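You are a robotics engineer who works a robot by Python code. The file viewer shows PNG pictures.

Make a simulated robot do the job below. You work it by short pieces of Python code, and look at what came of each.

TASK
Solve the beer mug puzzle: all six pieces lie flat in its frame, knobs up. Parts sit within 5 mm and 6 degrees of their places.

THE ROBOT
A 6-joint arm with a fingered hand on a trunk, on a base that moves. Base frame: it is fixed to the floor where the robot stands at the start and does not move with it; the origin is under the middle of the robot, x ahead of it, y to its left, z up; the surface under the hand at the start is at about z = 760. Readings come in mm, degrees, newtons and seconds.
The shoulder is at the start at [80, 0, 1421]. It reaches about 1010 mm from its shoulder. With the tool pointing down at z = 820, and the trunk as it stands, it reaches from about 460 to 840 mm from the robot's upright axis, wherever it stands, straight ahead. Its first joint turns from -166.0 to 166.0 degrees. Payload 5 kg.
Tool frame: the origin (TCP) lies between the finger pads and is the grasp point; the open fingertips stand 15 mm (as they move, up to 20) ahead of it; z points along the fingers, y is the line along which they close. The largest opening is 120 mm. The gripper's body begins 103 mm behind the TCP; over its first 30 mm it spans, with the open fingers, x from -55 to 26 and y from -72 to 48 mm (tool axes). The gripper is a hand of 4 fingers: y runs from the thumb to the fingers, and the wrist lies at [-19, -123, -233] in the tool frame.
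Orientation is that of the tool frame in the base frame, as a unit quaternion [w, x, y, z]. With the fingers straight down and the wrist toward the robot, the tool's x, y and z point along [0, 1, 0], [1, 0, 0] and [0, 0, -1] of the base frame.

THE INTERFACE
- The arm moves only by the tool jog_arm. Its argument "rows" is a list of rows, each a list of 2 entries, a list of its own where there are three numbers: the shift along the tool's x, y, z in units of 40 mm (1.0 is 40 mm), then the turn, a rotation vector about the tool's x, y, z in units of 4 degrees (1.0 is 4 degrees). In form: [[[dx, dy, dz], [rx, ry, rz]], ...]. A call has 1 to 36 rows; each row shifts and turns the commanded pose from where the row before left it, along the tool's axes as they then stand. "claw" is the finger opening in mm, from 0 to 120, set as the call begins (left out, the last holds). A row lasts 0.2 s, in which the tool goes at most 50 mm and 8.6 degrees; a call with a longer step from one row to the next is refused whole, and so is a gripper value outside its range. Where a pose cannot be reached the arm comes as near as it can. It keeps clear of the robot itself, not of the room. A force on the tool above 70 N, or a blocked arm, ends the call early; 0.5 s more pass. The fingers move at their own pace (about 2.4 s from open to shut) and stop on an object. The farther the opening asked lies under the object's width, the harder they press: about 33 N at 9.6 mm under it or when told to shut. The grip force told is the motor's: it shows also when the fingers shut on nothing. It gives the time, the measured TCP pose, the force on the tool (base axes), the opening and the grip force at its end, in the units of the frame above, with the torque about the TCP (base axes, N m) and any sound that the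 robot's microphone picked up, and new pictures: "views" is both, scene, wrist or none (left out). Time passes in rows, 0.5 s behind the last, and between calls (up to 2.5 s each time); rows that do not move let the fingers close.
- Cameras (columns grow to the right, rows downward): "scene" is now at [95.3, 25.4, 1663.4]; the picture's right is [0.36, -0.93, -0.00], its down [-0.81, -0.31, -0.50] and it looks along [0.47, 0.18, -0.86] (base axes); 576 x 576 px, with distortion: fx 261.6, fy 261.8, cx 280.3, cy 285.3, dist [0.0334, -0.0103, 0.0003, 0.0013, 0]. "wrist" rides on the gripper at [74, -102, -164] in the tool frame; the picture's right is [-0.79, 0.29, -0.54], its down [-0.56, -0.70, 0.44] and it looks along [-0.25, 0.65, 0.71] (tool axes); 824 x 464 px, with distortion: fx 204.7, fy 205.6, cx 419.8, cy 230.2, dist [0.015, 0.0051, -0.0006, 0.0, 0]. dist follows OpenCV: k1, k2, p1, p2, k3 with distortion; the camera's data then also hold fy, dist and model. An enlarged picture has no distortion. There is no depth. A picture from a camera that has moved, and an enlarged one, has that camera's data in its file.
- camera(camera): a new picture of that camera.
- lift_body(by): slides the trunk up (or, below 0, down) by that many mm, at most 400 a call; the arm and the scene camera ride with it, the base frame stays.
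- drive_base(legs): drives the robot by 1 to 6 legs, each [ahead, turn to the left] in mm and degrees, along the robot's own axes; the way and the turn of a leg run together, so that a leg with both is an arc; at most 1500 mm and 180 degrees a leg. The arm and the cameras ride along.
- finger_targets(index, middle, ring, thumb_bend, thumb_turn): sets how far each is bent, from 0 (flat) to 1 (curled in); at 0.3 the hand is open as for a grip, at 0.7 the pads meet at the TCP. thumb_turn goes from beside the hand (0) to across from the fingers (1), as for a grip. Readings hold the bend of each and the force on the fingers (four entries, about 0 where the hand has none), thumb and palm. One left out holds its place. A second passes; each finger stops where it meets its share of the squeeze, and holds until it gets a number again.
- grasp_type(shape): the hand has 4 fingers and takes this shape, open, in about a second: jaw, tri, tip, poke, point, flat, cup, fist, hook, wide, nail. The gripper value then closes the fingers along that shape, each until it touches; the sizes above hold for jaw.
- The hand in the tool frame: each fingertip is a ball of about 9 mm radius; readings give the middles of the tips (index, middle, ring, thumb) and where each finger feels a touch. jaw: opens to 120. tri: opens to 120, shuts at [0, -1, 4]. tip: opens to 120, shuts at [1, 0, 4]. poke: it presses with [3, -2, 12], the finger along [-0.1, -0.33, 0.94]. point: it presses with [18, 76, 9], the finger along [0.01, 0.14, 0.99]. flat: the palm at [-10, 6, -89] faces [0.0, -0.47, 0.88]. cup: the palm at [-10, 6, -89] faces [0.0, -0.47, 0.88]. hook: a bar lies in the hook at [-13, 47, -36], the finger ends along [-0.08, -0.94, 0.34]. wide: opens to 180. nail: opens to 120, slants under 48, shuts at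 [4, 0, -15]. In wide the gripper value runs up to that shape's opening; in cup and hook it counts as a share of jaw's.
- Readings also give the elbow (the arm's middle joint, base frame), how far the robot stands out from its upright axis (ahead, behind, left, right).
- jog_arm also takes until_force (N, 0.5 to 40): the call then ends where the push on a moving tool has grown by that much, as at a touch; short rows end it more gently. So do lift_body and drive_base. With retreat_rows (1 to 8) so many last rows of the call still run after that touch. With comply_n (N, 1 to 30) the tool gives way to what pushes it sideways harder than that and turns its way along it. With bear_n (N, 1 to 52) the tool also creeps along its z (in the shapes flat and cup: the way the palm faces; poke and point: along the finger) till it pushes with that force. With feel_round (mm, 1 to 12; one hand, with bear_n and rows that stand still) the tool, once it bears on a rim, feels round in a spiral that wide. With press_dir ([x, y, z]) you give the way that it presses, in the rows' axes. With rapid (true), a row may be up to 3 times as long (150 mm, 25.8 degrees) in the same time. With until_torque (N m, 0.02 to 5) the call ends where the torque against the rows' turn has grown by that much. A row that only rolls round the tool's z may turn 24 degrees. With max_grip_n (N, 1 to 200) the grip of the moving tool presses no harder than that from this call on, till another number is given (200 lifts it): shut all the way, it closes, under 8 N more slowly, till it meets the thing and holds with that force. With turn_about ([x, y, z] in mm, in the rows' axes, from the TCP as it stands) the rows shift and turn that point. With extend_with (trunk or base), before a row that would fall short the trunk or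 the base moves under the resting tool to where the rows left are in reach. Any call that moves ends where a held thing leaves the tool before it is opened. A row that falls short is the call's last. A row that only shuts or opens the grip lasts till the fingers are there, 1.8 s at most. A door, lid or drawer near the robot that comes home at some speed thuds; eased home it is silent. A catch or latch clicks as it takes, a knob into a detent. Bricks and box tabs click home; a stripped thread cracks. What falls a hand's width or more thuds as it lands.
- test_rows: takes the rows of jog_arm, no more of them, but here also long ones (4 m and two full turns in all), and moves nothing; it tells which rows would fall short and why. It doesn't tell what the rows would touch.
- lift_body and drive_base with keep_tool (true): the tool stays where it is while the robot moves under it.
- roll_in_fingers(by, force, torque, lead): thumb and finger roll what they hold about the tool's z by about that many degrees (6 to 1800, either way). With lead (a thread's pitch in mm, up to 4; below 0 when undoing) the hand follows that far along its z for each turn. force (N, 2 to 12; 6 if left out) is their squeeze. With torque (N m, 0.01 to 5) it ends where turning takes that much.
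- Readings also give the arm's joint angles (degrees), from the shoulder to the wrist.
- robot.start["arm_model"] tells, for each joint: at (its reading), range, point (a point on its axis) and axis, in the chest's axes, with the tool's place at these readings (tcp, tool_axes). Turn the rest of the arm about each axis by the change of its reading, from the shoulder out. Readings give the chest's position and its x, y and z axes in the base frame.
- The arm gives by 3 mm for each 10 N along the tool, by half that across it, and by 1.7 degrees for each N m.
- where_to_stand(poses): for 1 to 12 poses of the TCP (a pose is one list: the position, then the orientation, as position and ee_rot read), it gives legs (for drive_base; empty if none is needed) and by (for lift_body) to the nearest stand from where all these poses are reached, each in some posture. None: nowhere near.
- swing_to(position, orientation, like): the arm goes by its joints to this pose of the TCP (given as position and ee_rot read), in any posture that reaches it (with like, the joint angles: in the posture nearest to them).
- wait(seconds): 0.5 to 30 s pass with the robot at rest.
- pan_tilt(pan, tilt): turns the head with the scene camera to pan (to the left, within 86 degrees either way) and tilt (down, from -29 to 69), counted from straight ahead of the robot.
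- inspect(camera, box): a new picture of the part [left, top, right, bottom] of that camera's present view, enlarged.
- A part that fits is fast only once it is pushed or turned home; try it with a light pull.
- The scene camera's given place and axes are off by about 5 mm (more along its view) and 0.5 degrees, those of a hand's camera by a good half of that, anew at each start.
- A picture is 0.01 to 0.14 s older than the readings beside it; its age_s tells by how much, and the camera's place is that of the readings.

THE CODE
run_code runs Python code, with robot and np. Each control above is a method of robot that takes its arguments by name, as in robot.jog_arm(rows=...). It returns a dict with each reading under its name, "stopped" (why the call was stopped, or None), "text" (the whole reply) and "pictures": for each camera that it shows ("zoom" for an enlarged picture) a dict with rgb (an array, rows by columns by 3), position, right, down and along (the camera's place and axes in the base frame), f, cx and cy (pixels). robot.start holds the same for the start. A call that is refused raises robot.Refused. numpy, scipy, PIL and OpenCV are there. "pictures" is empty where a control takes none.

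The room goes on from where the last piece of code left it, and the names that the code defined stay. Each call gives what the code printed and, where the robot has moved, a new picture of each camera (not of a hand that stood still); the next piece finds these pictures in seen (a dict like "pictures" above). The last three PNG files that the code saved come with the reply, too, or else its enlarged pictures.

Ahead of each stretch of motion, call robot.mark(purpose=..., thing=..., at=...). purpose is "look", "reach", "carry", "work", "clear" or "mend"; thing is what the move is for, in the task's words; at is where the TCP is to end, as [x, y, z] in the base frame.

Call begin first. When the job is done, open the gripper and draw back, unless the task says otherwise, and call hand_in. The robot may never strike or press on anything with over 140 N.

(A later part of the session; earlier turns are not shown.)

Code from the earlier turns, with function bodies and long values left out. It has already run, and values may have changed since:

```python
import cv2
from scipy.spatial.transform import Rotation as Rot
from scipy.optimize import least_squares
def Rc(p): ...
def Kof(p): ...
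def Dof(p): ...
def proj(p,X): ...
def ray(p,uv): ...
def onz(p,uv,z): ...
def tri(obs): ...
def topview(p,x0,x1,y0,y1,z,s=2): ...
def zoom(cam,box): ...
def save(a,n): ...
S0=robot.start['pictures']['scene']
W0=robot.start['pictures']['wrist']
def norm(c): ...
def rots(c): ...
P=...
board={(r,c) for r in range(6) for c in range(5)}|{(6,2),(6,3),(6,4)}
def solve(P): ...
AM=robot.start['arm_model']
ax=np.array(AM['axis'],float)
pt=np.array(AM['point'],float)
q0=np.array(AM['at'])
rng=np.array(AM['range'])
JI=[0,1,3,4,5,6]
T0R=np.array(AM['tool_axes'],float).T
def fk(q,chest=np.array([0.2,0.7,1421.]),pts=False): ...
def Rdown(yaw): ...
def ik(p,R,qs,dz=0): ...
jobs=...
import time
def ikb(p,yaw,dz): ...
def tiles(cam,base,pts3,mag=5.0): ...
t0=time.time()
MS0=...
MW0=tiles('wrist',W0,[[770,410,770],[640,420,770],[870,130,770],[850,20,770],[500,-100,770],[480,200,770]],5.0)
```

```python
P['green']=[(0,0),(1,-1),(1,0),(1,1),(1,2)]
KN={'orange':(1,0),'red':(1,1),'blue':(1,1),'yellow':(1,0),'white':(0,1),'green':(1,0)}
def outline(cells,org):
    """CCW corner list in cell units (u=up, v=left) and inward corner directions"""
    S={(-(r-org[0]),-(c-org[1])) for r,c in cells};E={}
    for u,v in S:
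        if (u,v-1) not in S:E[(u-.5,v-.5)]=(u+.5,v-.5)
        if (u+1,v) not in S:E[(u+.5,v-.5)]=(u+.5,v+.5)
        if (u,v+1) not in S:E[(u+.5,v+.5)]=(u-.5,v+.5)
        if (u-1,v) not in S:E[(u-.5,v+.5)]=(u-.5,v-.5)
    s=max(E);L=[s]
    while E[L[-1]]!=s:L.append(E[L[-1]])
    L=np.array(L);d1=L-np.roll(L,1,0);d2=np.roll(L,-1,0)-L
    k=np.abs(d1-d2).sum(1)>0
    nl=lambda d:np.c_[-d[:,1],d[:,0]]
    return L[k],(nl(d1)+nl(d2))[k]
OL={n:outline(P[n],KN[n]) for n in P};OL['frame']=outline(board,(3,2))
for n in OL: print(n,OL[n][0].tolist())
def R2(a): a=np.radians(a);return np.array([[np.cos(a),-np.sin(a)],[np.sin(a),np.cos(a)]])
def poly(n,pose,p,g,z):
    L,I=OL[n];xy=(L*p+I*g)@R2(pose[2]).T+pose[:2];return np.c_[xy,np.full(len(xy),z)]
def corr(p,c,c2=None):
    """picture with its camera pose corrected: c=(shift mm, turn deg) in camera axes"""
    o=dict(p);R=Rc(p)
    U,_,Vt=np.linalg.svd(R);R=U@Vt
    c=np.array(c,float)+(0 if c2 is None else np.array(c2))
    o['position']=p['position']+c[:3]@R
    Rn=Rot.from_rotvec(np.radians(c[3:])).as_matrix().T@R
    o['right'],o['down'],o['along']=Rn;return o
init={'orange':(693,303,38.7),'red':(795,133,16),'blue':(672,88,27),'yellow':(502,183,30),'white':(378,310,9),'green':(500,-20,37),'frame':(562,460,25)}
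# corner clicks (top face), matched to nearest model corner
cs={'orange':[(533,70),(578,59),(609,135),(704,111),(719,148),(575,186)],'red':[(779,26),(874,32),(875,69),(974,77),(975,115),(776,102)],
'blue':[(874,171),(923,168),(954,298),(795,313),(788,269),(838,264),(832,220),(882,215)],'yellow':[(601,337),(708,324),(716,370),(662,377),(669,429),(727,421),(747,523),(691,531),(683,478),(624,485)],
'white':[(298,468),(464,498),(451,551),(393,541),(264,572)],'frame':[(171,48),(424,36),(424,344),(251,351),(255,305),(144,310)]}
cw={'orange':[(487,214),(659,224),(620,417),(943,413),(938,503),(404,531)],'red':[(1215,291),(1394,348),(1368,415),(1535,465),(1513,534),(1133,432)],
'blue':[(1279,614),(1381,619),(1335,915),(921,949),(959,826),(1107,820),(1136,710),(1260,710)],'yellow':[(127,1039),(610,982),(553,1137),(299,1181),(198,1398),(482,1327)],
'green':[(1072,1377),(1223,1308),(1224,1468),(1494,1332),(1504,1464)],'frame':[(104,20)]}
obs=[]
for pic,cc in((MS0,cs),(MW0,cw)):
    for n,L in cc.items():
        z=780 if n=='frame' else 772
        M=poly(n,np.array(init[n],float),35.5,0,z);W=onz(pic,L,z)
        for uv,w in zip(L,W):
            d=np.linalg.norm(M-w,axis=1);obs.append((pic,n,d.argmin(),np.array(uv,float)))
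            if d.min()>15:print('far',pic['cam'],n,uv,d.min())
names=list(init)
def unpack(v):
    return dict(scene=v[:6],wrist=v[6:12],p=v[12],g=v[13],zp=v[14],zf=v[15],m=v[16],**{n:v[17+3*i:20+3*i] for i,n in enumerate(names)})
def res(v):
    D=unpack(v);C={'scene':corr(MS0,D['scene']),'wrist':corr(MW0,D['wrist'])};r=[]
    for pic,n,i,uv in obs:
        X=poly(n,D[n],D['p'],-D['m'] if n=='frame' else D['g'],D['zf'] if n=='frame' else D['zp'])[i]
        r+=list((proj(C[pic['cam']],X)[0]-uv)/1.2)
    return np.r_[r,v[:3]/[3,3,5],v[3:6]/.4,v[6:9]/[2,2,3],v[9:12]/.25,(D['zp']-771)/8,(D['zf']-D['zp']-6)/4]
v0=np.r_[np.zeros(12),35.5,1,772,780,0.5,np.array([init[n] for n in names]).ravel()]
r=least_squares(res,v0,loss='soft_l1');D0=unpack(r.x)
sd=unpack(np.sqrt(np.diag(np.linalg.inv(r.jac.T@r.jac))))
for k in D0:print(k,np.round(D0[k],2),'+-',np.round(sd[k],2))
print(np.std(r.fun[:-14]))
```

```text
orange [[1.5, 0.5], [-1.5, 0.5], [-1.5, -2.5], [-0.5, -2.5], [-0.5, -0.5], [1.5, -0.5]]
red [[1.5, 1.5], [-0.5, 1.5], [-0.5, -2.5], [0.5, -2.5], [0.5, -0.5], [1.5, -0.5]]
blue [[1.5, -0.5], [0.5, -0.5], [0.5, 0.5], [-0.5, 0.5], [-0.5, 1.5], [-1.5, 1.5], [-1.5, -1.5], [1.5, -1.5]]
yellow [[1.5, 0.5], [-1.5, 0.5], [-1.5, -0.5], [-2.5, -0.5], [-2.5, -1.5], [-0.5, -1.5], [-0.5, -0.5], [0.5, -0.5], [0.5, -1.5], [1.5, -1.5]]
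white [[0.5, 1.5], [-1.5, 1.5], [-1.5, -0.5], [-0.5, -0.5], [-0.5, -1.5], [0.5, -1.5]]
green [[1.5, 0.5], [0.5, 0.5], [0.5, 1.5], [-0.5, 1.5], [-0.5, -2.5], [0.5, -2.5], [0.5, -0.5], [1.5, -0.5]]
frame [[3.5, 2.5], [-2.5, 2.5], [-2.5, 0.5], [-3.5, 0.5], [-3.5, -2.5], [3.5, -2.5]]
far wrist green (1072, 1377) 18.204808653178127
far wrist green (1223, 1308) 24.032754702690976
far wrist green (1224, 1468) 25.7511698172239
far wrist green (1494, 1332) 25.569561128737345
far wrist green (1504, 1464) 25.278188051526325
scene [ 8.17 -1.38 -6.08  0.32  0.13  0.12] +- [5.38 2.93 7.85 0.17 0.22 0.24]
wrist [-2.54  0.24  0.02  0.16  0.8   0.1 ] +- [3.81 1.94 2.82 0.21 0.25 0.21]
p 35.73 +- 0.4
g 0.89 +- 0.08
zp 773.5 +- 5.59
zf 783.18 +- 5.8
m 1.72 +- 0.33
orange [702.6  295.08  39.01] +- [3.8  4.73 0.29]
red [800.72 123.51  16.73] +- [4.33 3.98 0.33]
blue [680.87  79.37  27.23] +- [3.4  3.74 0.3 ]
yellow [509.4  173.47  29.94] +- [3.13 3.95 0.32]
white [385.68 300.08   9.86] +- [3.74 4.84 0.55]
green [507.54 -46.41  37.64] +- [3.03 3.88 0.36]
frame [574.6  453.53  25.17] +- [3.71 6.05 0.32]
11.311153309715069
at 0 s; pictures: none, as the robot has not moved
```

```python
obs=[]
C={'scene':corr(MS0,D0['scene']),'wrist':corr(MW0,D0['wrist'])}
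for pic,cc in((MS0,cs),(MW0,cw)):
    for n,L in cc.items():
        z=D0['zf'] if n=='frame' else D0['zp']
        M=poly(n,D0[n],35.7,0,z);W=onz(C[pic['cam']],L,z)
        for uv,w in zip(L,W):
            d=np.linalg.norm(M-w,axis=1);obs.append((pic,n,d.argmin(),np.array(uv,float)))
            if d.min()>6:print('far',pic['cam'],n,uv,d.min())
r=least_squares(res,r.x,loss='soft_l1');D0=unpack(r.x)
sd=unpack(np.sqrt(np.diag(np.linalg.inv(r.jac.T@r.jac))))
for k in D0:print(k,np.round(D0[k],2),'+-',np.round(sd[k],2))
e=r.fun[:-14].reshape(-1,2)*1.2
for o,x in zip(obs,e):
    if np.linalg.norm(x)>2:print(o[0]['cam'],o[1],o[3],x)
print(e.std())
```

```text
scene [ 8.3  -1.39 -6.09  0.33  0.13  0.12] +- [5.41 2.94 7.85 0.17 0.22 0.24]
wrist [-2.55  0.24  0.01  0.19  0.83  0.11] +- [3.83 1.94 2.82 0.21 0.25 0.21]
p 35.75 +- 0.4
g 0.9 +- 0.07
zp 773.45 +- 5.59
zf 783.14 +- 5.8
m 1.69 +- 0.33
orange [702.9  295.12  39.01] +- [3.79 4.68 0.3 ]
red [801.04 123.51  16.72] +- [4.32 3.94 0.34]
blue [681.14  79.37  27.23] +- [3.39 3.71 0.3 ]
yellow [509.66 173.48  29.93] +- [3.13 3.93 0.32]
white [385.91 300.09   9.85] +- [3.74 4.82 0.56]
green [508.09 -46.19  37.35] +- [3.01 3.81 0.31]
frame [574.87 453.6   25.17] +- [3.72 6.01 0.33]
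scene blue [838. 264.] [2.54 0.25]
scene frame [424. 344.] [ 0.55 -3.  ]
wrist red [1368.  415.] [-2.51  0.68]
wrist yellow [ 553. 1137.] [-2.55  0.97]
wrist yellow [ 299. 1181.] [ 3.11 -0.96]
wrist yellow [ 198. 1398.] [ 4.47 -1.13]
wrist yellow [ 482. 1327.] [-5.47  6.68]
wrist green [1223. 1308.] [0.85 3.96]
wrist frame [104.  20.] [-0.04  2.74]
1.2509243904298328
at 0 s; pictures: none, as the robot has not moved
```

```python
def q2R(q): return Rot.from_quat([q[1],q[2],q[3],q[0]]).as_matrix()
def pose_of(r): return np.array(r['position'],float),q2R(r['ee_rot'])
def yaw_of(R): return np.degrees(np.arctan2(R[1,1],R[0,1]))
def tilt_of(R): return np.degrees(Rot.from_matrix(R@Rdown(yaw_of(R)).T).as_rotvec())
ST={'p':np.array([712.8,-43.0,1064.5]),'R':Rdown(0),'last':robot.start}
def torows(p0,R0,PS,RS):
    rows=[]
    for p,R in zip(PS,RS):
        rows.append([list(map(float,R0.T@(p-p0)/40)),list(map(float,np.degrees(Rot.from_matrix(R0.T@R).as_rotvec())/4))]);p0,R0=p,R
    return rows
def bez(cp,n=400):
    from math import comb
    cp=np.array(cp,float);t=np.linspace(0,1,n)[:,None];k=len(cp)-1
    return sum(comb(k,i)*t**i*(1-t)**(k-i)*cp[i] for i in range(k+1))
def plan(cp,R1,vmax=40,wmax=7.0,dyaw=None,turn=(0,1),ramp=2.5,p0=None,R0=None,curve=None):
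    """smooth path from the commanded pose along control points cp; the turn runs over the share 'turn' of the way"""
    p0=ST['p'] if p0 is None else p0;R0=ST['R'] if R0 is None else R0
    C=bez([p0]+list(cp)) if curve is None else curve
    s=np.r_[0,np.cumsum(np.linalg.norm(np.diff(C,axis=0),axis=1))]
    u=s/s[-1] if s[-1]>1e-6 else np.linspace(0,1,len(s))
    w=np.clip((u-turn[0])/(turn[1]-turn[0]),0,1);w=.5*w+.5*w*w*(3-2*w)
    if dyaw is None: dyaw=(yaw_of(R1)-yaw_of(R0)+180)%360-180
    Rz=lambda a:Rot.from_euler('z',a,degrees=True).as_matrix()
    rest=Rot.from_matrix((Rz(dyaw)@R0).T@R1).as_rotvec()
    ang=abs(dyaw)+np.degrees(np.linalg.norm(rest))
    cost=np.r_[0,np.cumsum(np.maximum(np.diff(s)/vmax,np.diff(w)*ang/wmax)+1e-9)]
    T=cost[-1];n=int(np.ceil(T+min(ramp,max(T,1)))) ;a=min(ramp,n/2)
    tt=np.linspace(0,n,2001);v=np.minimum(1,np.minimum(tt,n-tt)/a);cc=np.cumsum(v);cc=cc/cc[-1]*T
    ci=np.interp(np.arange(1,n+1),tt,cc)
    PS=np.c_[[np.interp(ci,cost,C[:,k]) for k in range(3)]].T;wi=np.interp(ci,cost,w)
    RS=[Rz(dyaw*x)@R0@Rot.from_rotvec(rest*x).as_matrix() for x in wi]
    return list(PS),RS
def brief(r):
    p,R=pose_of(r)
    print('stop',r['stopped'],'t',r['time_s'],'p',p,'yaw %.2f'%yaw_of(R),'tilt',tilt_of(R)[:2],'| cmd',ST['p'],'%.2f'%yaw_of(ST['R']))
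    print('  F',r['wrist_force'],'T',r['wrist_torque'],'gap',r['finger_gap'],'grip',r['gripper_force'],'ff',r['finger forces'])
    print('  tips',r['fingertips'],'q',r['joint angles'],'chest',r['chest position'],'base',r['robot x, y, heading'])
def run(PS,RS,hold=0,**kw):
    rows=torows(ST['p'],ST['R'],PS,RS)+[[[0,0,0],[0,0,0]]]*hold
    r=robot.jog_arm(rows=rows,**kw)
    if len(PS): ST['p'],ST['R']=np.array(PS[-1]),RS[-1]
    ST['last']=r;brief(r);return r
def test(PS,RS):
    r=robot.test_rows(rows=torows(ST['p'],ST['R'],PS,RS));print(len(PS),r['text'])
PS,RS=plan([[600,-46,1010],[508,-46,950],[508,-46,870]],Rdown(60),turn=(0,.9))
test(PS,RS)
# whole green job as a test
a=PS+[np.array([508,-46,790.]),np.array([508,-46,860.])];b=RS+[Rdown(60)]*2
for t in np.linspace(0,1,12)[1:]:
    a.append(np.array([508,-46,860.])*(1-t)+t*np.array([542,438,860.]));b.append(Rdown(60-102*t))
a.append(np.array([542,438,800.]));b.append(Rdown(-42));test(a,b)
```

```text
13 every row is in reach
fingertips at the last pose, as now bent (base frame): [[536.0, 18.0, 866.0], [555.0, 8.0, 865.0], [574.0, -3.0, 870.0], [474.0, -105.0, 868.0]]
27 every row is in reach
fingertips at the last pose, as now bent (base frame): [[598.0, 399.0, 796.0], [584.0, 382.0, 795.0], [569.0, 366.0, 800.0], [491.0, 485.0, 798.0]]
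at 0 s; pictures: scene, wrist
```

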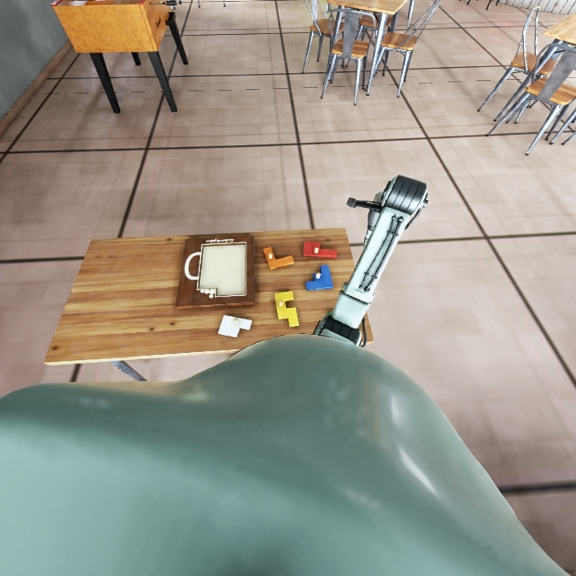

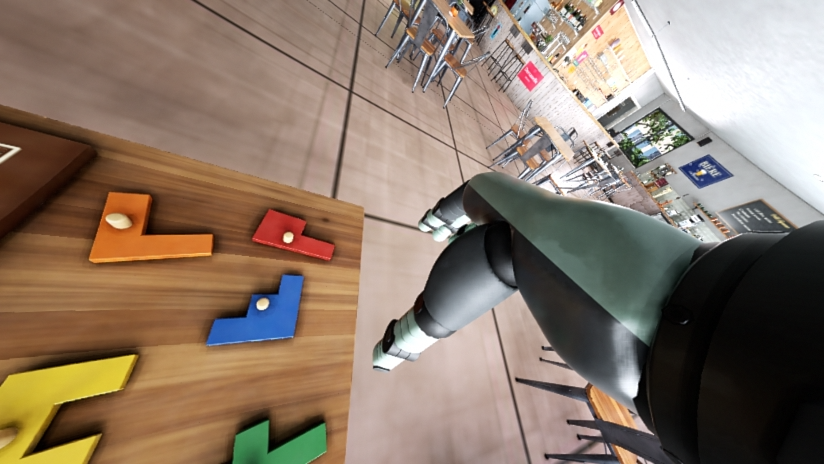

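```python
robot.mark(purpose='reach',thing='green piece',at=[508,-46,792])
r=robot.grasp_type(shape='tri');brief(r)
PS,RS=plan([[600,-46,1010],[508,-46,950],[508,-46,860]],Rdown(60),turn=(0,.9))
r=run(PS,RS,claw=40)
print(r['text'])
```

```text
stop None t 0.9 p [ 712.8  -43.  1064.6] yaw 0.00 tilt [0. 0.] | cmd [ 712.8  -43.  1064.5] 0.00
  F [0.1, -0.7, -0.1] T [0.0, 0.01, -0.02] gap 118.5 grip 0.1 ff [0.0, 0.0, 0.0, 0.0, 0.0, 0.1]
  tips [[10.5, 68.4, 4.3], [-10.6, 68.2, 5.1], [-33.6, -8.6, -63.2], [0.2, -69.5, 1.7]] q [6.9, 30.7, 0.0, 102.9, 4.1, -96.8, -5.0] chest [0.2, 0.7, 1421.0] base [1.7, -0.3, -0.2]
stop None t 3.9 p [507.5 -46.6 859.5] yaw 59.98 tilt [0.09 0.33] | cmd [508. -46. 860.] 60.00
  F [0.3, -0.5, 0.1] T [-0.01, 0.0, 0.03] gap 38.7 grip 0.0 ff [0.0, 0.0, 0.0, 0.0, 0.0, 0.1]
  tips [[11.0, 29.2, 5.6], [-11.2, 28.6, 5.1], [-33.1, -8.6, -64.8], [0.4, -30.0, 4.0]] q [22.9, 6.2, 0.0, 102.6, 37.5, -100.9, -72.8] chest [0.1, 0.6, 1421.0] base [1.7, -0.3, -0.2]
time_s: 3.9
position: [507.5, -46.6, 859.5]
ee_rot: [-0.003, 0.259, 0.966, 0.0]
wrist_force: [0.3, -0.5, 0.1]
wrist_torque: [-0.01, 0.0, 0.03]
finger_gap: 38.7
gripper_force: 0.0
shape: tri
bend: [0.56, 0.57, 0.95, 0.57, 1.0]
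finger forces: [0.0, 0.0, 0.0, 0.0, 0.0, 0.1]
fingertips: [[11.0, 29.2, 5.6], [-11.2, 28.6, 5.1], [-33.1, -8.6, -64.8], [0.4, -30.0, 4.0]]
joint angles: [22.9, 6.2, 0.0, 102.6, 37.5, -100.9, -72.8]
elbow: [157.2, -31.2, 1022.0]
joints allow a turn about the tool's z of: [150.0, -30.0]
trunk travel left (down, up): [-700.0, 140.0]
robot x, y, heading: [1.7, -0.3, -0.2]
stands out: [577.0, 296.0, 338.0, 338.0]
chest position: [0.1, 0.6, 1421.0]
chest axes: [[1.0, 0.0, 0.0], [0.0, 1.0, 0.0001], [0.0, -0.0001, 1.0]]
head pan, tilt: [21.3, 59.8]
at 4 s; pictures: scene, wrist
```

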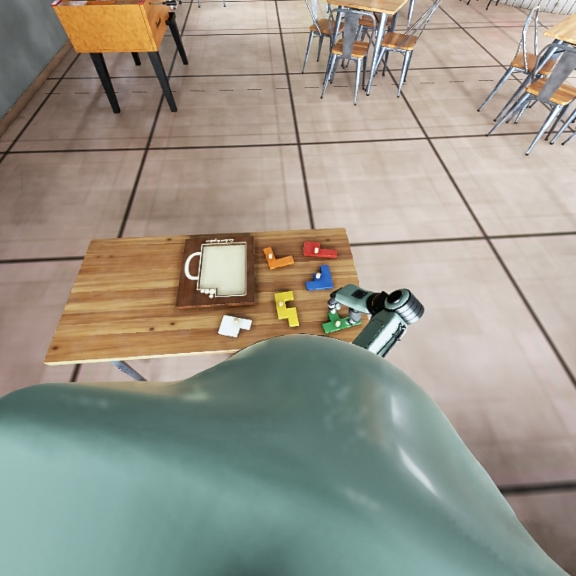

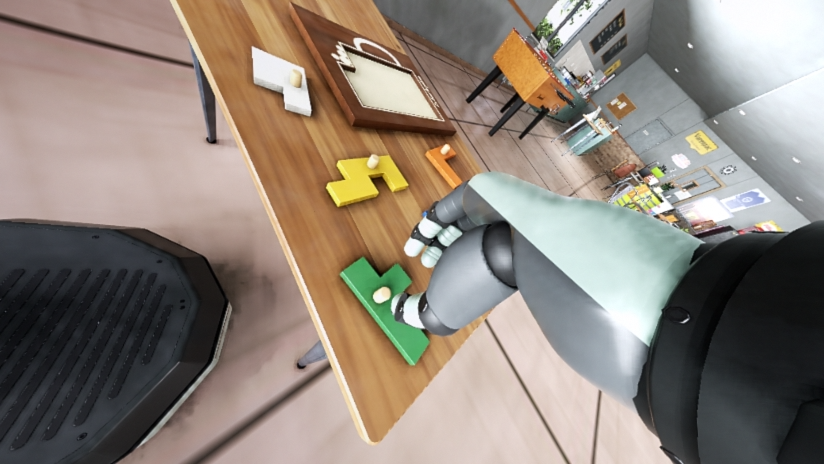

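```python
S1,W1=seen['scene'],seen['wrist']
def around(n,D=None,pad=12):
    D=D or D0
    return np.r_[poly(n,D[n],36,-pad,760),poly(n,D[n],36,-pad,790)]
MW1g=tiles('wrist',W1,around('green'),5.0)
MW1=tiles('wrist',W1,np.r_[around('white'),around('yellow'),around('frame',pad=70),around('orange')],5.0)
MS1=tiles('scene',S1,np.r_[around('white'),around('green'),around('frame',pad=70),around('red')],6.0)
save(MW1g['rgb'],'a.png');save(MW1['rgb'],'b.png');save(MS1['rgb'],'c.png')
print(MW1g['rgb'].shape,MW1['rgb'].shape,MS1['rgb'].shape)
for k in('position','right','down','along'):print(k,S0[k],S1[k],MS1[k],W1[k],MW1[k])
```

```text
(710, 817, 3) (1043, 1137, 3) (687, 1153, 3)
position [  95.3   25.4 1663.4] [  95.1   25.3 1663.4] [  95.1   25.3 1663.4] [ 394.6  -99.3 1025. ] [ 394.6  -99.3 1025. ]
right [ 0.36 -0.93 -0.  ] [ 0.36 -0.93 -0.  ] [ 0.36 -0.93 -0.  ] [ 0.83 -0.15  0.54] [ 0.83 -0.15  0.54]
down [-0.81 -0.31 -0.5 ] [-0.81 -0.31 -0.5 ] [-0.81 -0.31 -0.5 ] [ 0.13 -0.89 -0.45] [ 0.13 -0.89 -0.45]
along [ 0.47  0.18 -0.86] [ 0.47  0.18 -0.86] [ 0.47  0.18 -0.86] [ 0.54  0.44 -0.72] [ 0.54  0.44 -0.72]
at 4 s; pictures: a.png, b.png, c.png
```

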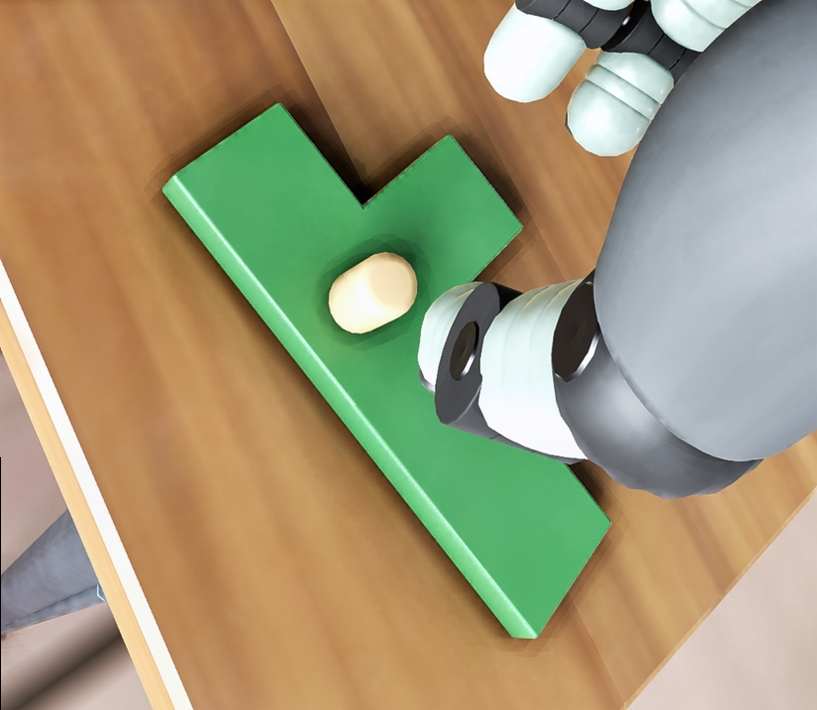

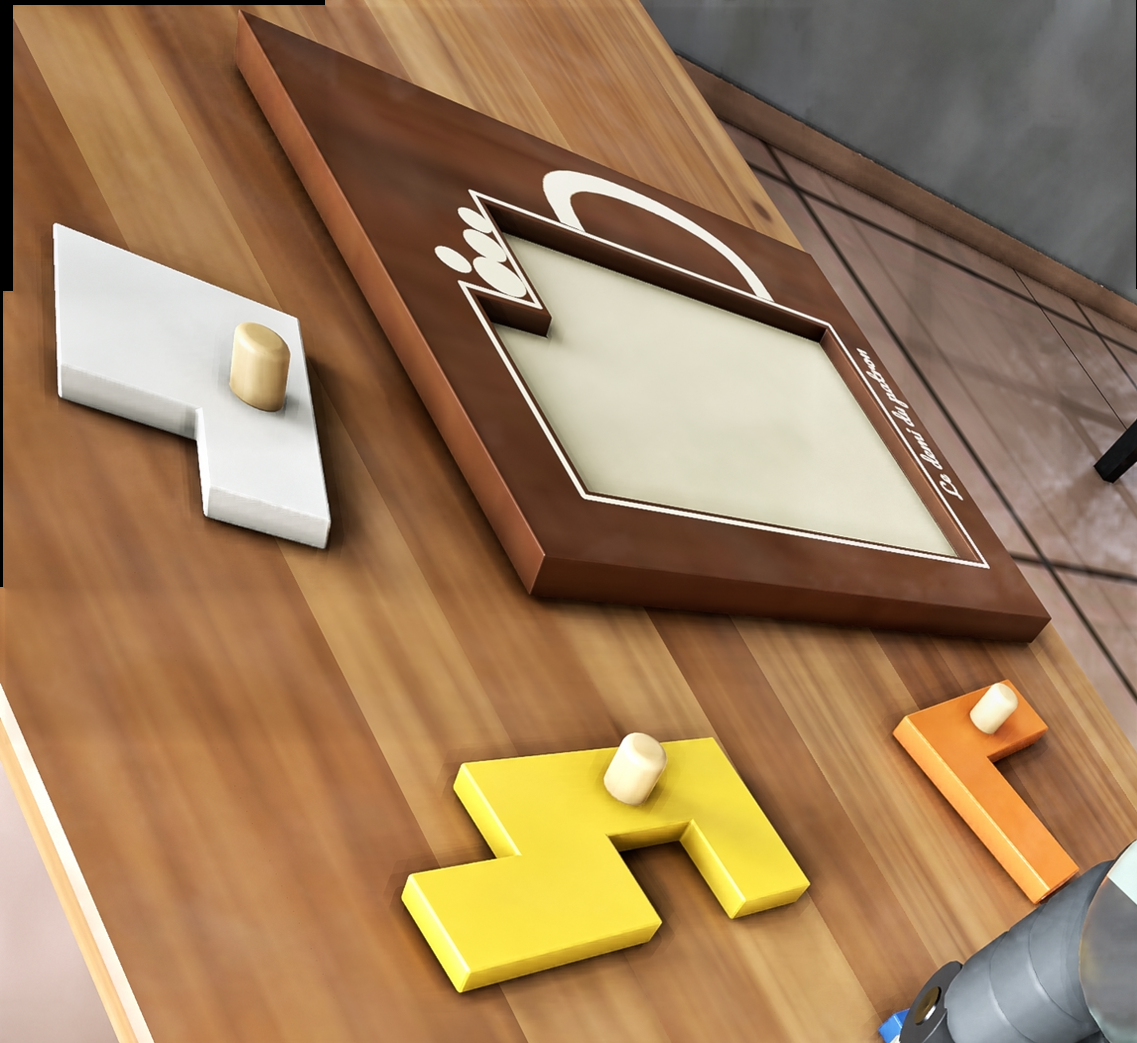

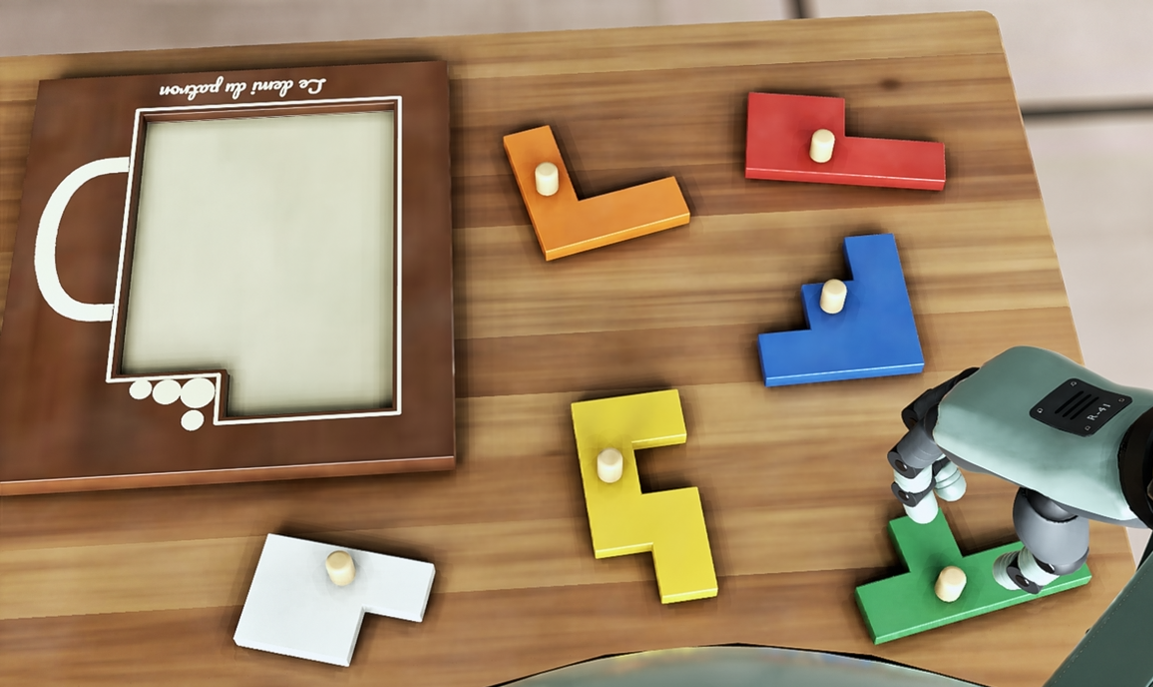

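```python
PAR={'scene':D0['scene'].copy(),'wrist':D0['wrist'].copy(),'p':np.array([35.8]),'g':np.array([.9]),'zt':np.array([761.]),'th':np.array([12.]),'rb':np.array([1.2]),
     'kr':np.array([8.]),'kh':np.array([22.]),'zf':np.array([783.]),'zb':np.array([771.]),'m':np.array([1.2]),'wl':np.array([5.0]),'ww':np.array([1.3]),'frame':D0['frame'].copy()}
for n in P: PAR[n]=D0[n].copy()
PRI={'scene':(np.zeros(6),np.array([4,4,6,.4,.4,.4])),'wrist':(np.zeros(6),np.array([2.5,2.5,3.5,.3,.3,.3])),'rb':(np.array([1.2]),np.array([.5])),'zt':(np.array([760.]),np.array([10.]))}
VIEWS={}
def addview(key,pics,items):
    """items: list of (shape, pose key, kind) kind: 'table','in','free','frame'"""
    pics=pics if isinstance(pics,list) else [pics]
    for p in pics:
        if 'lab' not in p: p['lab']=cv2.GaussianBlur(cv2.cvtColor(p['rgb'].astype(np.float32)/255,cv2.COLOR_RGB2LAB),(0,0),.8)
    VIEWS[key]=dict(pics=pics,items=items,cam=pics[0]['cam'],obs=[])
    PAR.setdefault('v_'+key,np.zeros(6));PRI['v_'+key]=(np.zeros(6),np.array([.3,.3,.3,.08,.08,.08]))
def vcam(key,pic,A=None):
    A=A or PAR;return corr(pic,A[VIEWS[key]['cam']],A['v_'+key])
def objT(pk,kind,A):
    """rotation and origin (under the knob, at the underside)"""
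    v=A[pk];Rz=Rot.from_euler('z',v[2],degrees=True).as_matrix()
    if kind=='free': return Rot.from_rotvec(np.radians([v[4],v[5],0])).as_matrix()@Rz,np.array([v[0],v[1],v[3]])
    return Rz,np.array([v[0],v[1],{'table':A['zt'][0],'in':A['zb'][0],'frame':0}[kind]])
def edges(n,kind,A):
    """(id, a, b, outward normal, radius) in object axes"""
    L,I=OL[n];p=A['p'][0];out=[];N=len(L)
    def ring(tag,g,z,r,sg=1):
        Q=L*p+I*g
        for i in range(N):
            a,b=Q[i],Q[(i+1)%N];d=(b-a)/np.linalg.norm(b-a)
            out.append(((tag,i),np.r_[a,z],np.r_[b,z],sg*np.array([d[1],-d[0],0]),r))
    if kind=='frame':
        ring('wo',-A['wl'][0]-A['ww'][0],A['zf'][0],0);ring('wi',-A['wl'][0]+A['ww'][0],A['zf'][0],0,-1)
        ring('ft',-A['m'][0]-.5,A['zf'][0]-.5,.5,-1);ring('fb',-A['m'][0],A['zb'][0],0,-1)
    else:
        rb=A['rb'][0];ring('t',A['g'][0]+rb,A['th'][0]-rb,rb);ring('b',A['g'][0]+rb,rb,rb)
        for s in(1,-1): out.append((('k',s),np.array([0,0,A['th'][0]+4]),np.array([0,0,A['th'][0]+A['kh'][0]-3]),None,A['kr'][0]))
    return out
def side(e,R,t,c):
    (tag,i),a,b,nr,r=e;a=R@a+t;b=R@b+t
    w=np.cross(b-a,a-c);w/=np.linalg.norm(w)
    if tag=='k': return a,b,w*i,True
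    nr=R@nr;up=R[:,2];facing=(c-a)@nr>0
    if tag in('wo','wi'): return a,b,w*np.sign(w@(nr-(nr@(a-c))*(a-c)/((a-c)@(a-c)))),True
    if tag in('t','ft'): return a,b,w*np.sign(w@(nr+up)),not facing
    return a,b,w*np.sign(w@(nr-up)),facing
HUE={}
def samp(img,uv): return cv2.remap(img,uv[...,0].astype(np.float32),uv[...,1].astype(np.float32),cv2.INTER_LINEAR,borderMode=cv2.BORDER_CONSTANT,borderValue=0)
def iscol(n,lab):
    L,a,b=lab[...,0],lab[...,1],lab[...,2];h=np.degrees(np.arctan2(b,a))%360;c=np.hypot(a,b)
    if n=='green':return (h>125)&(h<175)&(c>20)
    if n=='blue':return (h>250)&(h<310)&(c>20)
    if n=='red':return (h>15)&(h<45)&(c>38)
    if n=='orange':return (h>48)&(h<85)&(c>42)
    if n=='yellow':return (h>82)&(h<112)&(c>40)
    if n=='white':return (c<12)&(L>45)
def detect(key,win=2.0,step=3.0):
    V=VIEWS[key];V['obs']=[];A=PAR
    for pi,pic in enumerate(V['pics']):
        cp=vcam(key,pic);c=cp['position'];H,W=pic['rgb'].shape[:2]
        # silhouettes of all pieces and knobs, to leave out what they hide
        masks={}
        for n,pk,kind in V['items']:
            R,t=objT(pk,kind,A);M=np.zeros((H,W),np.uint8);L,I=OL[n]
            if kind=='frame': continue
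            Q=L*A['p'][0]+I*(A['g'][0]+.6)
            if ((t-c)@cp['along'])<30: continue
            tp=proj(cp,np.c_[Q,np.full(len(Q),A['th'][0]-.5)]@R.T+t);bt=proj(cp,np.c_[Q,np.full(len(Q),.5)]@R.T+t)
            cv2.fillPoly(M,[np.round(tp).astype(np.int32)],1)
            for i in range(len(Q)):cv2.fillPoly(M,[np.round([tp[i-1],tp[i],bt[i],bt[i-1]]).astype(np.int32)],1)
            K=np.zeros((H,W),np.uint8);an=np.linspace(0,6.28,16);rr=A['kr'][0]+1.5
            kp=np.r_[np.c_[rr*np.cos(an),rr*np.sin(an),an*0+A['th'][0]],np.c_[rr*np.cos(an),rr*np.sin(an),an*0+A['th'][0]+A['kh'][0]+1]]
            cv2.fillConvexPoly(K,cv2.convexHull(np.round(proj(cp,kp@R.T+t)).astype(np.int32)),1)
            masks[pk]=(M,K,t[2],kind)
        for n,pk,kind in V['items']:
            R,t=objT(pk,kind,A)
            for e in edges(n,kind,A):
                a,b,w,vis=side(e,R,t,c);tag=e[0][0]
                if kind=='in' and tag=='b' and pk not in V.get('openb',()): continue
                if not vis or min((a-c)@cp['along'],(b-c)@cp['along'])<30: continue
                ln=np.linalg.norm(b-a);mg=0 if tag=='k' else 3
                s=np.arange(mg,ln-mg+.01,step if tag!='k' else 2)/ln
                X=a+(b-a)*s[:,None]+w*e[4];uv=proj(cp,X);uv2=proj(cp,X+w*.5)
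                td=proj(cp,X+(b-a)/ln)-uv;tl=np.linalg.norm(td,axis=1,keepdims=True);td/=tl
                nd=np.c_[-td[:,1],td[:,0]];sc=((uv2-uv)*nd).sum(1)*2;nd*=np.sign(sc)[:,None];sc=np.abs(sc).mean()
                wp=max(2.5,win*sc);off=np.arange(-np.ceil(wp)-5,np.ceil(wp)+5.01,.5)
                G=uv[:,None,:]+nd[:,None,:]*off[None,:,None]
                ok=(G[...,0].min(1)>3)&(G[...,0].max(1)<W-4)&(G[...,1].min(1)>3)&(G[...,1].max(1)<H-4)
                if ok.sum()<3: continue
                pr=sum(samp(pic['lab'],G+td[:,None,:]*k) for k in(-1.5,0,1.5))/3
                gr=(pr[:,2:]-pr[:,:-2]);o2=off[1:-1]
                if kind=='frame': gm={'wo':-gr[...,0],'wi':-gr[...,0],'ft':gr[...,0],'fb':gr[...,0]}[tag]
                elif tag=='k': gm=np.linalg.norm(gr,axis=2)
                else: gm=np.linalg.norm(gr*[1,.8,.8],axis=2)
                good=[]
                for j in np.where(ok)[0]:
                    g=np.where(np.abs(o2)<=wp,gm[j],-1);k=g.argmax()
                    if g[k]<3 or g[k-1]<0 or g[k+1]<0: continue
                    den=gm[j,k-1]-2*gm[j,k]+gm[j,k+1];x=o2[k]+(.25*(gm[j,k-1]-gm[j,k+1])/den if den<0 else 0)
                    ins,out=pr[j,max(k+1-6,0)],pr[j,min(k+1+6,len(off)-1)]
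                    if pr[j,:,0].min()<.5 and np.abs(pr[j]).sum(1).min()<.5: continue
                    if tag in'tb':
                        if not iscol(n,ins) or (iscol(n,out) and abs(out[0]-ins[0])<15): continue
                    elif tag=='k':
                        if not(ins[0]>55 and 8<np.hypot(ins[1],ins[2])<42 and ins[2]>5): continue
                    elif tag in('wo','wi'):
                        if not(pr[j,max(k+1-3,0),0]>55 and pr[j,min(k+1+4,len(off)-1),1]>3): continue
                    else:
                        if not(out[0]>35 and np.hypot(out[1],out[2])<22 and ins[0]<45 and ins[1]>2): continue
                    q=np.round(uv[j]+nd[j]*2).astype(int);hid=False
                    if tag!='k':
                        for k2,(M,K,z2,kd2) in masks.items():
                            if K[q[1],q[0]]: hid=True
                            if M[q[1],q[0]] and (k2==pk or (kind=='frame' and (kd2=='free' or tag=='fb' or tag=='ft')) or (kind!='frame' and (z2>t[2]+1 or tag=='b'))): hid=True
                    if not hid: good.append(uv[j]+nd[j]*x)
                if len(good)>=3:
                    g=np.array(good);d=np.c_[(g[:,0]-pic['cx'])/pic['f'],(g[:,1]-pic['cy'])/pic['f'],np.ones(len(g))]
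                    V['obs'].append(dict(pi=pi,n=n,pk=pk,kind=kind,id=e[0],uv=g,d=d,sig=np.hypot(.6/sc,.12)*np.sqrt(max(1,len(g)/4))))
def vres(key,A,raw=False):
    V=VIEWS[key];cp=vcam(key,V['pics'][0],A);c=cp['position'];RC=Rc(cp);out=[];cache={}
    for o in V['obs']:
        if o['pk'] not in cache: cache[o['pk']]=(objT(o['pk'],o['kind'],A),{e[0]:e for e in edges(o['n'],o['kind'],A)})
        (R,t),E=cache[o['pk']];e=E[o['id']];a,b,w,_=side(e,R,t,c)
        d=o['d']@RC;nn=np.cross(d,b-a);nn/=np.linalg.norm(nn,axis=1,keepdims=True);nn*=np.sign(nn@w)[:,None]
        r=nn@(c-a)-e[4];out.append(r if raw else r/o['sig'])
    return out if raw else (np.concatenate(out) if out else np.zeros(0))
def fit(keys,free,it=6,show=True):
    free=list(dict.fromkeys(free));idx=[(k,i) for k in free for i in range(len(PAR[k]))]
    glob={'p','g','zt','th','rb','kr','kh','zf','zb','m','wl','ww'}
    dep=lambda v,k:k in glob or k==VIEWS[v]['cam'] or k=='v_'+v or any(k==o['pk'] for o in VIEWS[v]['obs'])
    for _ in range(it):
        Hh=np.eye(len(idx))*1e-4;gg=np.zeros(len(idx))
        for v in keys:
            r0=vres(v,PAR)
            if not len(r0):continue
            J=np.zeros((len(r0),len(idx)))
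            for j,(k,i) in enumerate(idx):
                if dep(v,k):
                    PAR[k][i]+=1e-3;J[:,j]=(vres(v,PAR)-r0)/1e-3;PAR[k][i]-=1e-3
            w=1/(1+(r0/1.0)**2);Hh+=J.T@(J*w[:,None]);gg+=J.T@(w*r0)
        for j,(k,i) in enumerate(idx):
            if k in PRI: Hh[j,j]+=1/PRI[k][1][i]**2;gg[j]+=(PAR[k][i]-PRI[k][0][i])/PRI[k][1][i]**2
        dx=-np.linalg.solve(Hh,gg)
        for j,(k,i) in enumerate(idx):PAR[k][i]+=dx[j]
        if np.abs(dx).max()<.01:break
    sd=np.sqrt(np.diag(np.linalg.inv(Hh)))
    if show:
        for k in free:print(k,PAR[k],'+-',np.array([sd[j] for j,(kk,i) in enumerate(idx) if kk==k]))
        for v in keys:
            r=np.concatenate(vres(v,PAR,True));print(v,len(r),'mad %.2f'%np.median(np.abs(r)))
def overlay(key,pi=0,fn='o.png',s=1):
    V=VIEWS[key];pic=V['pics'][pi];cp=vcam(key,pic);im=cv2.resize(pic['rgb'],None,fx=s,fy=s,interpolation=cv2.INTER_CUBIC);f=lambda u:tuple(int(x) for x in np.round(((u+.5)*s-.5)*16))
    for n,pk,kind in V['items']:
        R,t=objT(pk,kind,PAR)
        for e in edges(n,kind,PAR):
            a,b,w,vis=side(e,R,t,cp['position'])
            if vis and min((a-cp['position'])@cp['along'],(b-cp['position'])@cp['along'])>30:
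                u=proj(cp,[a+w*e[4],b+w*e[4]]);cv2.line(im,f(u[0]),f(u[1]),(0,255,255),1,cv2.LINE_AA,4)
    for o in V['obs']:
        if o['pi']==pi:
            for u in o['uv']:cv2.circle(im,f(u),24,(255,0,255),-1,cv2.LINE_AA,4)
    save(im,fn)
ON=lambda L:[(n,n,'table') for n in L];FR=[('frame','frame','frame')]
addview('s1',MS1,ON(P)+FR);addview('w0',MW0,ON(['orange','red','blue','yellow','green'])+FR);addview('w1',[MW1g,MW1],ON(['orange','yellow','green','white'])+FR)
overlay('w1',0,'a.png');overlay('w1',1,'b.png');overlay('s1',0,'c.png')
```

```text
at 4 s; pictures: a.png, b.png, c.png
```

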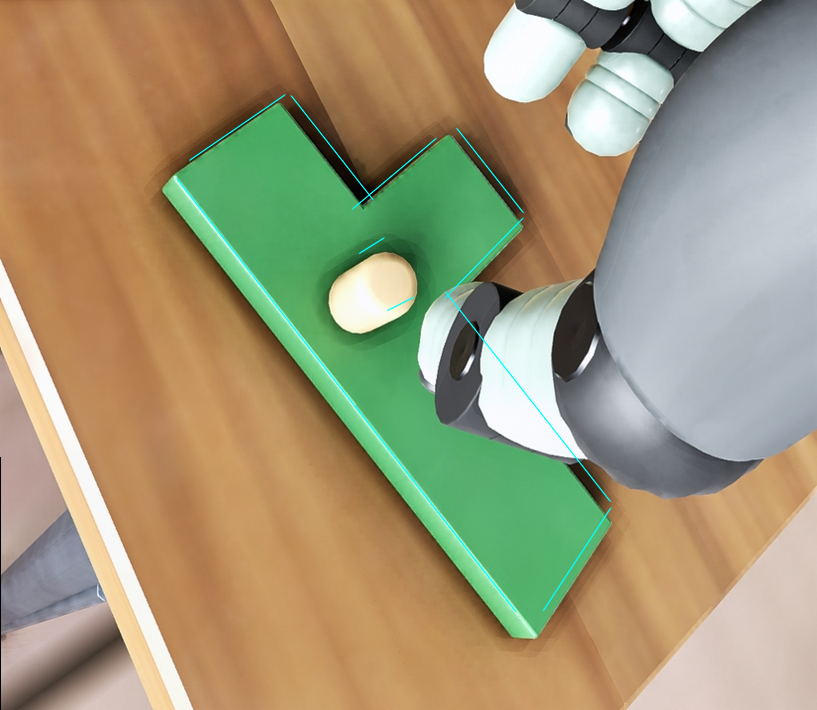

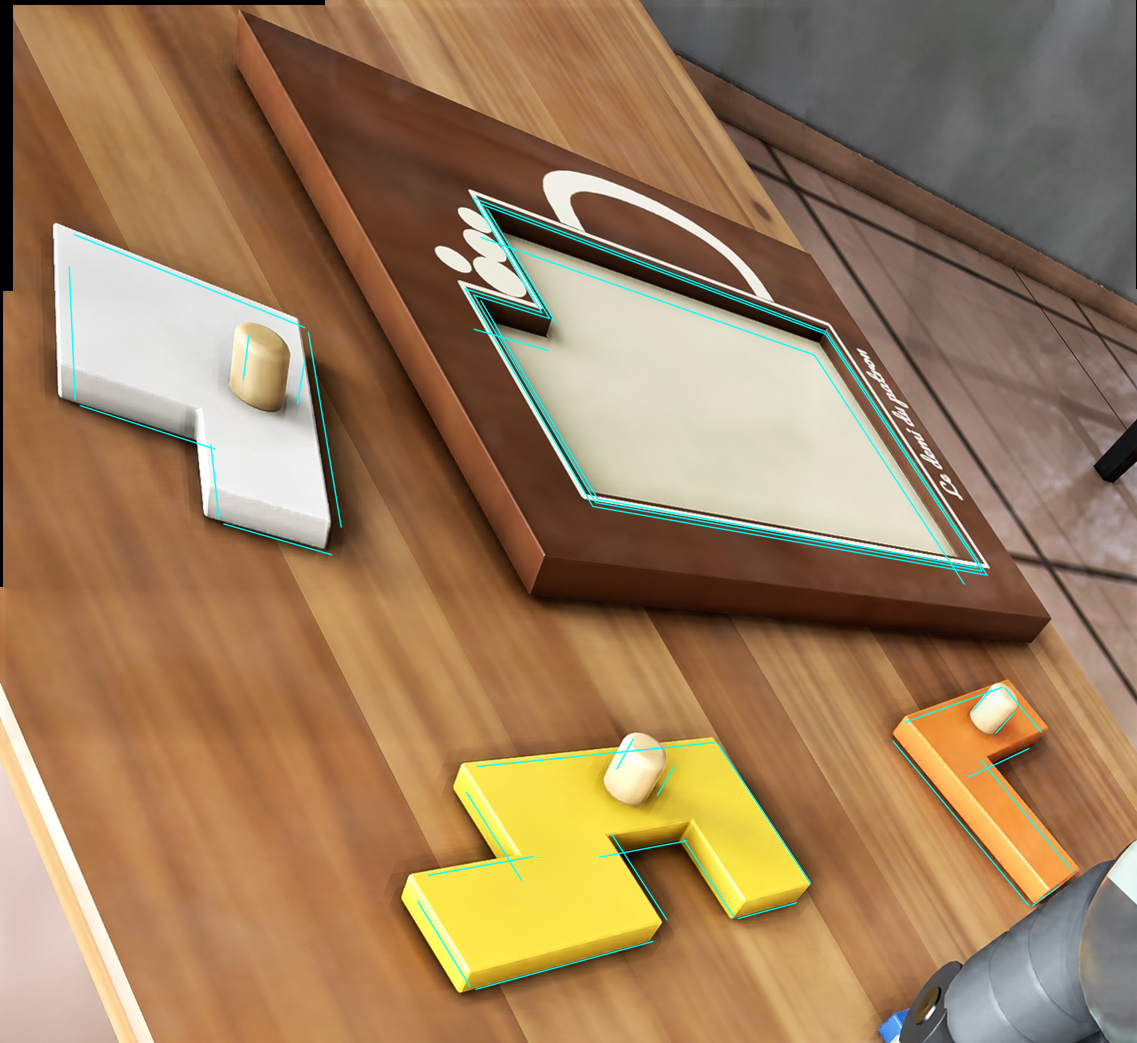

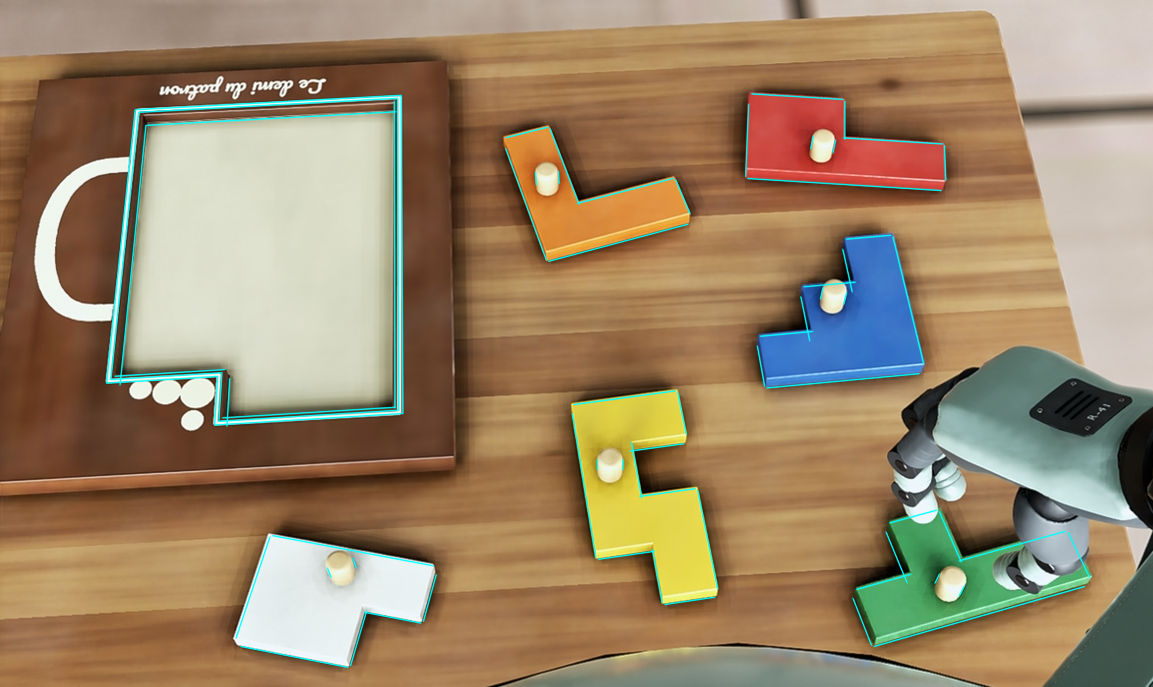

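```python
GL=['scene','wrist','p','g','zt','th','rb','kr','zf','zb','m','wl','ww','frame']
keys=['s1','w0','w1'];t0=time.time()
for win in (6,3,1.5,1.0):
    for k in keys:detect(k,win)
    fit(keys,GL+list(P)+['v_'+k for k in keys],show=win==1.0)
print(time.time()-t0)
overlay('w1',0,'a.png');overlay('w1',1,'b.png');overlay('w0',0,'c.png')
```

```text
scene [ 6.97 -1.77 -8.94  0.15  0.16  0.04] +- [1.86 1.86 2.76 0.09 0.13 0.19]
wrist [ 1.7  -0.06  6.82 -0.02 -0.01  0.06] +- [1.47 1.3  1.98 0.12 0.11 0.15]
p [35.93] +- [0.08]
g [0.47] +- [0.04]
zt [757.52] +- [2.65]
th [12.06] +- [0.31]
rb [1.19] +- [0.27]
kr [7.95] +- [0.03]
zf [778.73] +- [2.64]
zb [766.56] +- [2.66]
m [6.21] +- [0.1]
wl [5.] +- [0.08]
ww [1.45] +- [0.04]
frame [573.15 455.2   24.9 ] +- [2.48 1.62 0.21]
orange [702.58 296.43  39.13] +- [1.93 1.35 0.22]
red [801.21 123.87  16.77] +- [1.4  1.24 0.23]
blue [681.65  79.04  27.23] +- [1.2  0.96 0.22]
yellow [508.78 173.82  29.97] +- [1.52 1.1  0.21]
white [384.02 301.97  10.  ] +- [2.01 1.48 0.23]
green [508.89 -48.06  37.62] +- [0.83 0.78 0.21]
v_s1 [ 0.04 -0.01 -0.02  0.01  0.01  0.  ] +- [0.3  0.3  0.3  0.08 0.08 0.08]
v_w0 [ 0.03  0.05 -0.03 -0.01 -0.01 -0.01] +- [0.3  0.3  0.29 0.06 0.06 0.06]
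v_w1 [-0.   -0.05  0.08  0.01  0.01  0.01] +- [0.3  0.3  0.29 0.06 0.06 0.06]
s1 1469 mad 0.06
w0 501 mad 0.04
w1 1310 mad 0.04
21.526982069015503
at 4 s; pictures: a.png, b.png, c.png
```

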